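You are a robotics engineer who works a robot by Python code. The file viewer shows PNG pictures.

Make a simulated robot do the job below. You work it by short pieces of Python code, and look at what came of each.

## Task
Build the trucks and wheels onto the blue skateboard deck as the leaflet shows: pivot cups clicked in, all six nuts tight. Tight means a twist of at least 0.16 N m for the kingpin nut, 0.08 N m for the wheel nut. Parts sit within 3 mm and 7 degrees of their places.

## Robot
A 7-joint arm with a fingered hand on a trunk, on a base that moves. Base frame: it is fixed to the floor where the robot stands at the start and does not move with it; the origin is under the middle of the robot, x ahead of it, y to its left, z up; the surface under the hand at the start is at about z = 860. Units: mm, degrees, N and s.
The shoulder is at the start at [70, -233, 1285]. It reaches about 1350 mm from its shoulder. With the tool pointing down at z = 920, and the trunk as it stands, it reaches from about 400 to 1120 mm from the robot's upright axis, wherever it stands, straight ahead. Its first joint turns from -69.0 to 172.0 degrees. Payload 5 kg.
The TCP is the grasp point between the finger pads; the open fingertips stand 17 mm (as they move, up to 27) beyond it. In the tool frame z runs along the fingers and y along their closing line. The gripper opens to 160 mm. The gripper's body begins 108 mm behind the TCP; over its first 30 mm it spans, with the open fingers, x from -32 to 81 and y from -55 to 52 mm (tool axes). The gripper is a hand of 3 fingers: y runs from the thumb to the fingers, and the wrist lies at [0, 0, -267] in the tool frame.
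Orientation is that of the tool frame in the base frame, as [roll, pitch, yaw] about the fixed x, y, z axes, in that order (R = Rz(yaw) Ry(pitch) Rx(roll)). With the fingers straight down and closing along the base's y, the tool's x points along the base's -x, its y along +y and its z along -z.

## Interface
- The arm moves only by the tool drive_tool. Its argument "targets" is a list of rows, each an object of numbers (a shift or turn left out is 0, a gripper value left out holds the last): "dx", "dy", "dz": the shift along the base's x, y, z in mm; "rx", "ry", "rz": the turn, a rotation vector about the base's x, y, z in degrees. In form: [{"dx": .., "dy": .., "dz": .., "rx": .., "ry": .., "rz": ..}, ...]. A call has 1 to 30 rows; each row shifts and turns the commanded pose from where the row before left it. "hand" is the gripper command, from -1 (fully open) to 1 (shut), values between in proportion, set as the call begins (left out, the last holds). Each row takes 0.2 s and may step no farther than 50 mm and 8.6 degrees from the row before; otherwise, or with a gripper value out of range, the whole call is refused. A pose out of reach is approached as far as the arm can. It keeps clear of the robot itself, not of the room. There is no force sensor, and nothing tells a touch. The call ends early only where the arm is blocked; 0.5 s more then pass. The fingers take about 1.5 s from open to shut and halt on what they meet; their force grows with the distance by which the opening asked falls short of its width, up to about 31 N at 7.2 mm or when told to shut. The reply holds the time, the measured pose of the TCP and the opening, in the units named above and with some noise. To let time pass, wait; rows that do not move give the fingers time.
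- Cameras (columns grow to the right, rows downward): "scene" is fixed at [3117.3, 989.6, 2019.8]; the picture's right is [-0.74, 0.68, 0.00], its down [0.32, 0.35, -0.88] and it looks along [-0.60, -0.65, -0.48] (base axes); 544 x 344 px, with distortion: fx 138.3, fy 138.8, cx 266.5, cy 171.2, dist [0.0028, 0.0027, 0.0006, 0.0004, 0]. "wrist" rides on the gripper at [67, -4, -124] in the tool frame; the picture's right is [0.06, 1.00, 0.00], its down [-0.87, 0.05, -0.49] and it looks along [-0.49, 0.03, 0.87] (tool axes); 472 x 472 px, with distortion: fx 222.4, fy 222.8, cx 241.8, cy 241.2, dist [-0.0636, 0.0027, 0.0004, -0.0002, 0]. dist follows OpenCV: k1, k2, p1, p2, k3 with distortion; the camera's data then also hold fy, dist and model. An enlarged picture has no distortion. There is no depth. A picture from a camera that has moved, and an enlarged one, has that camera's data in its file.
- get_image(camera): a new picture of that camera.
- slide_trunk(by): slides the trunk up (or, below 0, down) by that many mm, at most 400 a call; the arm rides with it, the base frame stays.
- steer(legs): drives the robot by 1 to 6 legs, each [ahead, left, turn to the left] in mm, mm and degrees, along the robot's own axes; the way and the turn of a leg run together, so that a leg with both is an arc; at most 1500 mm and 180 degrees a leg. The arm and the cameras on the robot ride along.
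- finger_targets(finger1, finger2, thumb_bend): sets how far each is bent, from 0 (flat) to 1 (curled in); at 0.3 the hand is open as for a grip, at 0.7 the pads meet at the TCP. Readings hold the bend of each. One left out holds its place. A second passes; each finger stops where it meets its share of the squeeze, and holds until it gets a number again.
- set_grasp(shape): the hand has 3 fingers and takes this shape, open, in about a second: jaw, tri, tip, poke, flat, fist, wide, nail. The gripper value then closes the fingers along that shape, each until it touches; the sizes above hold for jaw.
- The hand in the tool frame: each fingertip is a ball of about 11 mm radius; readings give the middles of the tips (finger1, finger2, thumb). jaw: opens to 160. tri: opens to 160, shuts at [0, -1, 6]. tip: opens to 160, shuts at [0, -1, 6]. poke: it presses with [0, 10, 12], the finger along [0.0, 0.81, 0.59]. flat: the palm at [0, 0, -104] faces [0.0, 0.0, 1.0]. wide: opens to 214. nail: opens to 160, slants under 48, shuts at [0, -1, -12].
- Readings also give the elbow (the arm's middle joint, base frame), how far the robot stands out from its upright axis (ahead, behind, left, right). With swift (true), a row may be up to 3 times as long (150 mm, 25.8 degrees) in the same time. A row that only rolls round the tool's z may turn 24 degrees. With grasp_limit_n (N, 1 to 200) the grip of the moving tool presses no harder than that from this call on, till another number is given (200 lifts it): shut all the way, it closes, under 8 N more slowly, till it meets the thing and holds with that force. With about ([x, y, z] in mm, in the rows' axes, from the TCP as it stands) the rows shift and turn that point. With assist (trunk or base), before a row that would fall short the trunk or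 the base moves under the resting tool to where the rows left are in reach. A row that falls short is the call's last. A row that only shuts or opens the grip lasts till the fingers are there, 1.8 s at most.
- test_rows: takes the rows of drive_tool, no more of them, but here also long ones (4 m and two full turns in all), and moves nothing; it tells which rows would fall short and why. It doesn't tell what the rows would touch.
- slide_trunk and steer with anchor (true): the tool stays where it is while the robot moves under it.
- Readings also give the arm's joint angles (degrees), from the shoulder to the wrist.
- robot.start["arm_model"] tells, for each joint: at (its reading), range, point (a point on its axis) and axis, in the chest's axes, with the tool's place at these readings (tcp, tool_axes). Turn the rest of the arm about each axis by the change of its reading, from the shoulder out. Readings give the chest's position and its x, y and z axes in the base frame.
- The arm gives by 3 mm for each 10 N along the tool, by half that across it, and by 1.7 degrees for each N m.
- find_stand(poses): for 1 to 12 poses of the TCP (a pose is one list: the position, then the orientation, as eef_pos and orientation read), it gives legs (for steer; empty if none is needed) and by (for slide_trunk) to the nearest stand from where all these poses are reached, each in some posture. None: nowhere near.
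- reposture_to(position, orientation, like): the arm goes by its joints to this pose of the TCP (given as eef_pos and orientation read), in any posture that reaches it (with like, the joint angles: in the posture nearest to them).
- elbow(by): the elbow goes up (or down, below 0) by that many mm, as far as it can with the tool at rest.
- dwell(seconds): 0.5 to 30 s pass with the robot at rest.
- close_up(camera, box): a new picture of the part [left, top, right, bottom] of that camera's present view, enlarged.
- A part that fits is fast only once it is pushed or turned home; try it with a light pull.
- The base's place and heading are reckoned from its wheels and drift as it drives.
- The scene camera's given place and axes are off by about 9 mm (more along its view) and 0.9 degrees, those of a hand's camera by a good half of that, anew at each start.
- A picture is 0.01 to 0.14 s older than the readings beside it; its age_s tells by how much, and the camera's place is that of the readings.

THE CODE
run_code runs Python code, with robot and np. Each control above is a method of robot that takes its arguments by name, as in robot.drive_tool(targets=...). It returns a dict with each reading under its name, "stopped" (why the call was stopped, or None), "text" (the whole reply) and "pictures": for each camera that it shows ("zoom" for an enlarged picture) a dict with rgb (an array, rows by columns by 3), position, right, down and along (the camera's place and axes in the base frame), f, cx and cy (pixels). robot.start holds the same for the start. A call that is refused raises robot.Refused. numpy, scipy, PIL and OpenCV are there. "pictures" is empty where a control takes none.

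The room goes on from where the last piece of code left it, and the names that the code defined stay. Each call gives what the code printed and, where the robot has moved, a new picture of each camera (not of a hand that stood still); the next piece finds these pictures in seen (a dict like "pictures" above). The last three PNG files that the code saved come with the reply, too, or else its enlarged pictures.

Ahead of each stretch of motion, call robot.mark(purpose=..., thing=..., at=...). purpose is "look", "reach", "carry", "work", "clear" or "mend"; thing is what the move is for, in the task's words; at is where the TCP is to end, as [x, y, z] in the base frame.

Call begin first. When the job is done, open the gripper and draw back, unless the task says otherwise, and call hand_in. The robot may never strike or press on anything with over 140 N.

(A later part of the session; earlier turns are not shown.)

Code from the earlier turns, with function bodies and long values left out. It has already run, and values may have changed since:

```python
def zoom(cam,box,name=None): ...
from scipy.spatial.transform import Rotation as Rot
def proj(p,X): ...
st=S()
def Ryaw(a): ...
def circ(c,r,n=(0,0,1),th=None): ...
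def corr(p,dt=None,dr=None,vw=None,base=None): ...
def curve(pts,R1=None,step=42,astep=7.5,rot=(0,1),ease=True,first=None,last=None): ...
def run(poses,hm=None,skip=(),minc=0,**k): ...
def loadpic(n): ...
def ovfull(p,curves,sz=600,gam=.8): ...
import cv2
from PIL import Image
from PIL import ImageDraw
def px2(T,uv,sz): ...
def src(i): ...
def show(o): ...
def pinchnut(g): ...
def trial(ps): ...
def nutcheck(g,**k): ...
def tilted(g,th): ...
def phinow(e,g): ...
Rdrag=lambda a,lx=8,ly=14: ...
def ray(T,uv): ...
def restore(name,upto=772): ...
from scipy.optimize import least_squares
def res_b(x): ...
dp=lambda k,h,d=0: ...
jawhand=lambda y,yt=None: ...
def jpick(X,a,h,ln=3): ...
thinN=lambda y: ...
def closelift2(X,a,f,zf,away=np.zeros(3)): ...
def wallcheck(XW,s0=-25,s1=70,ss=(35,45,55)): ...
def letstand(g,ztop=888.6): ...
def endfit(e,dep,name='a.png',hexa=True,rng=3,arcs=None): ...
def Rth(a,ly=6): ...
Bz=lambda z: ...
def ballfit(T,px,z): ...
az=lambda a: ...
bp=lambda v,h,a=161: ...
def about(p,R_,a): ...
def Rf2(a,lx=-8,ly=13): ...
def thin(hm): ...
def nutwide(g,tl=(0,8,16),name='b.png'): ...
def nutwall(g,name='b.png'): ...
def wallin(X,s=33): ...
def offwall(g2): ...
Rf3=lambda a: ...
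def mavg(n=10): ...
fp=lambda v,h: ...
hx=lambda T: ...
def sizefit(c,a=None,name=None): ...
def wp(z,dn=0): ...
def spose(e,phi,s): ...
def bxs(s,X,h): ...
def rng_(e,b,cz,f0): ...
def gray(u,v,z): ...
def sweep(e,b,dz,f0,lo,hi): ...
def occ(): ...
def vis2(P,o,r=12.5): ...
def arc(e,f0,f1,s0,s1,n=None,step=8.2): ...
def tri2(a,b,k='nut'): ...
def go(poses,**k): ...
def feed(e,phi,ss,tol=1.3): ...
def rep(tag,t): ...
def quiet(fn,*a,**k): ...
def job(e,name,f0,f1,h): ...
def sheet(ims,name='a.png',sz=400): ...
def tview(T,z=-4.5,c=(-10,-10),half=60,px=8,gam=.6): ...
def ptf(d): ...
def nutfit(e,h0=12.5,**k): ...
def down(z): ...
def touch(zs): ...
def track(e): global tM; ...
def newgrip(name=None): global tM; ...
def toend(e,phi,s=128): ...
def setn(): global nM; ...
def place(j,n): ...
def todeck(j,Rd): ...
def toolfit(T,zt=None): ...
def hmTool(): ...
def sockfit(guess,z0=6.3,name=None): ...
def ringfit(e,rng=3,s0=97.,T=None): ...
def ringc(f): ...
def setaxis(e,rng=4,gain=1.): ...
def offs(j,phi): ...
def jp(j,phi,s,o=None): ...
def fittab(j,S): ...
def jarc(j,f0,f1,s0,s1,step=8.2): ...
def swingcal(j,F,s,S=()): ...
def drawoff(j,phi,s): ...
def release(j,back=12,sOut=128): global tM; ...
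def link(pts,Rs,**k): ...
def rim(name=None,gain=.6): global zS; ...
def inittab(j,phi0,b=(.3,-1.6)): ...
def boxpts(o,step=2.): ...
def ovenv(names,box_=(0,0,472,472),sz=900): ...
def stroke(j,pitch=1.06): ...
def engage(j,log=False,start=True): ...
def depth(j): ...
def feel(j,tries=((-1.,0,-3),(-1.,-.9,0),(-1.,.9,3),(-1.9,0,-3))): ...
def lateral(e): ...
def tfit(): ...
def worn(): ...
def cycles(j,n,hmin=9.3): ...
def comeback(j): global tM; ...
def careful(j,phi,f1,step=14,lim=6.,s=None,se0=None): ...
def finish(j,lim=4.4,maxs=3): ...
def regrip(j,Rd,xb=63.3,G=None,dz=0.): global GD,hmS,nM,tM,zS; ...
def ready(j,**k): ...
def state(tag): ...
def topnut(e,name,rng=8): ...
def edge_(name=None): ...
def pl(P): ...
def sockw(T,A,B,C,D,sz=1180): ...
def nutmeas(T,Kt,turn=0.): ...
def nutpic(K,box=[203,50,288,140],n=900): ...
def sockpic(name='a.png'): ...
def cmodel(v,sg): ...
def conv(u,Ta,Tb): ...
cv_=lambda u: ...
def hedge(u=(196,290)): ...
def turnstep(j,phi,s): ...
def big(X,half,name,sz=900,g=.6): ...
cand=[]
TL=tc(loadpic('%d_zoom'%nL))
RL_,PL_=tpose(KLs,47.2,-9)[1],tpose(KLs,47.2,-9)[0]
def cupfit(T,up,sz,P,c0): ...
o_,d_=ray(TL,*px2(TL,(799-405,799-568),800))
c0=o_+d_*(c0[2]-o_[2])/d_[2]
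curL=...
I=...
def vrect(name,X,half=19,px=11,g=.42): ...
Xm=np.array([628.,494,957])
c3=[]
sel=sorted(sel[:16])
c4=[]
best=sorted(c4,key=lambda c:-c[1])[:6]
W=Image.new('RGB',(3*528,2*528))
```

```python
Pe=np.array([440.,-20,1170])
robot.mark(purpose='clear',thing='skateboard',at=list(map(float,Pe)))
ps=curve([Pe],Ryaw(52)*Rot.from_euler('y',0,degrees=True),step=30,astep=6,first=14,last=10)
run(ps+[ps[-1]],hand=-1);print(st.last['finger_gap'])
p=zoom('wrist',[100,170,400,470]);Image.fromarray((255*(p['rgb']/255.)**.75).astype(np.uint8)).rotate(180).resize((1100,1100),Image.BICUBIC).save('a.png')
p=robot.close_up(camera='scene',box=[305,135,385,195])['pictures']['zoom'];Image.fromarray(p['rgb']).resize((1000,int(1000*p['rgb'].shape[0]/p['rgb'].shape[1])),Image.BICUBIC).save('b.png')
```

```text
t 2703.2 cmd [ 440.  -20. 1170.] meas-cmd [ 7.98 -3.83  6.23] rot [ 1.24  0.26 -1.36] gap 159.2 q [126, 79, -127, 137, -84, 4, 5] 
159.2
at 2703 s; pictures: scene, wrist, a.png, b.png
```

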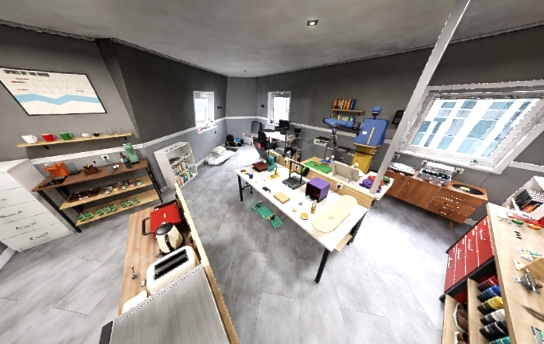

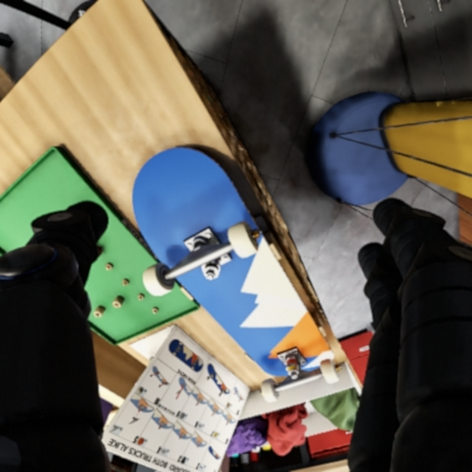

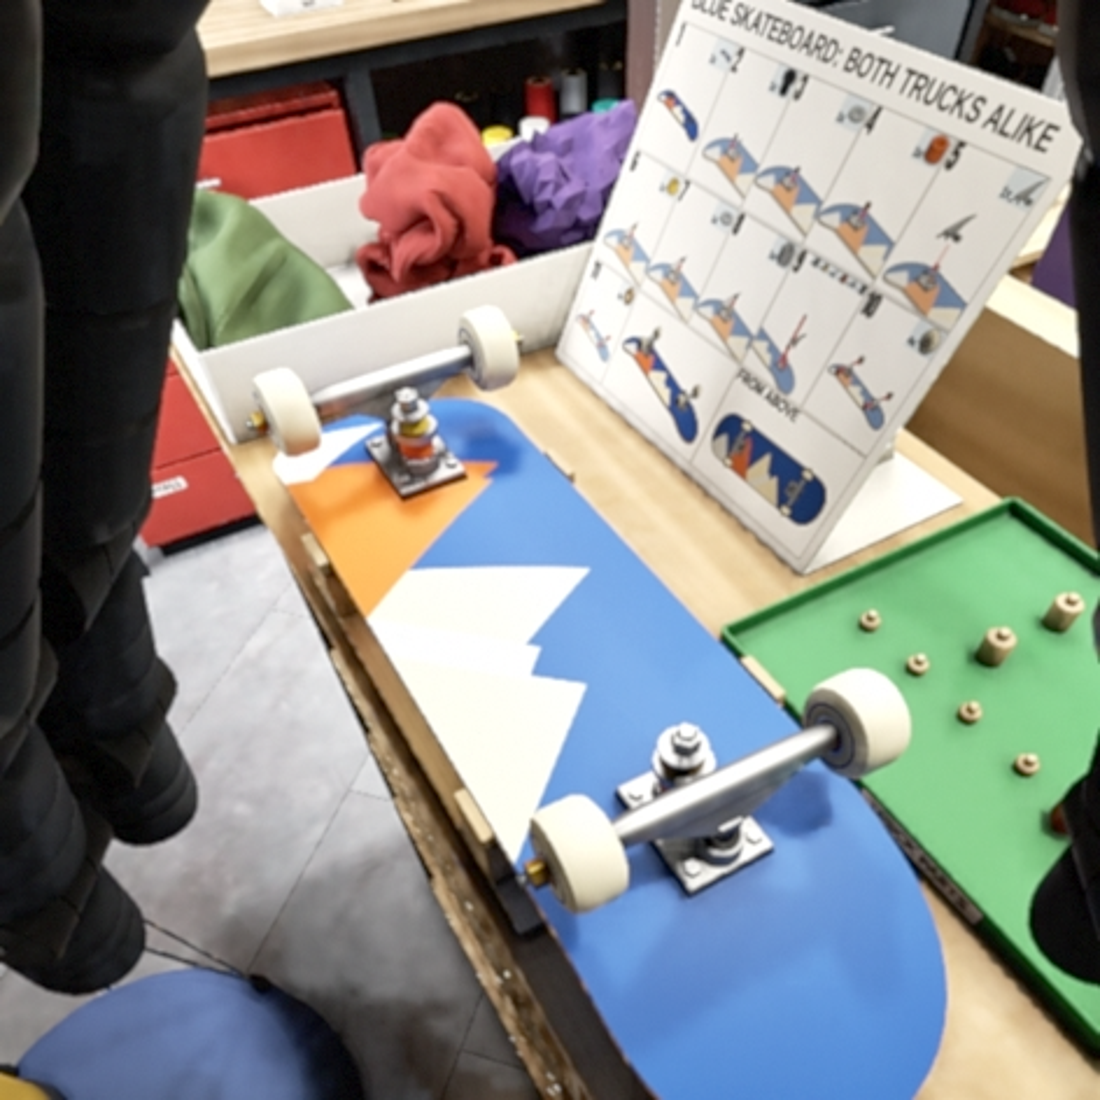

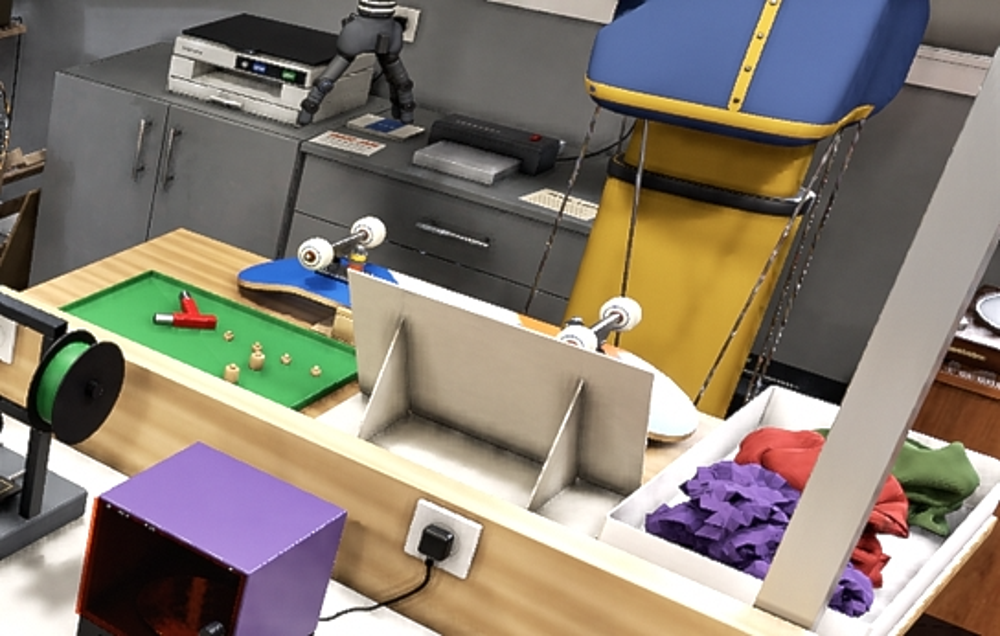

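Request:
hand_in()

```text
Handed in.
```

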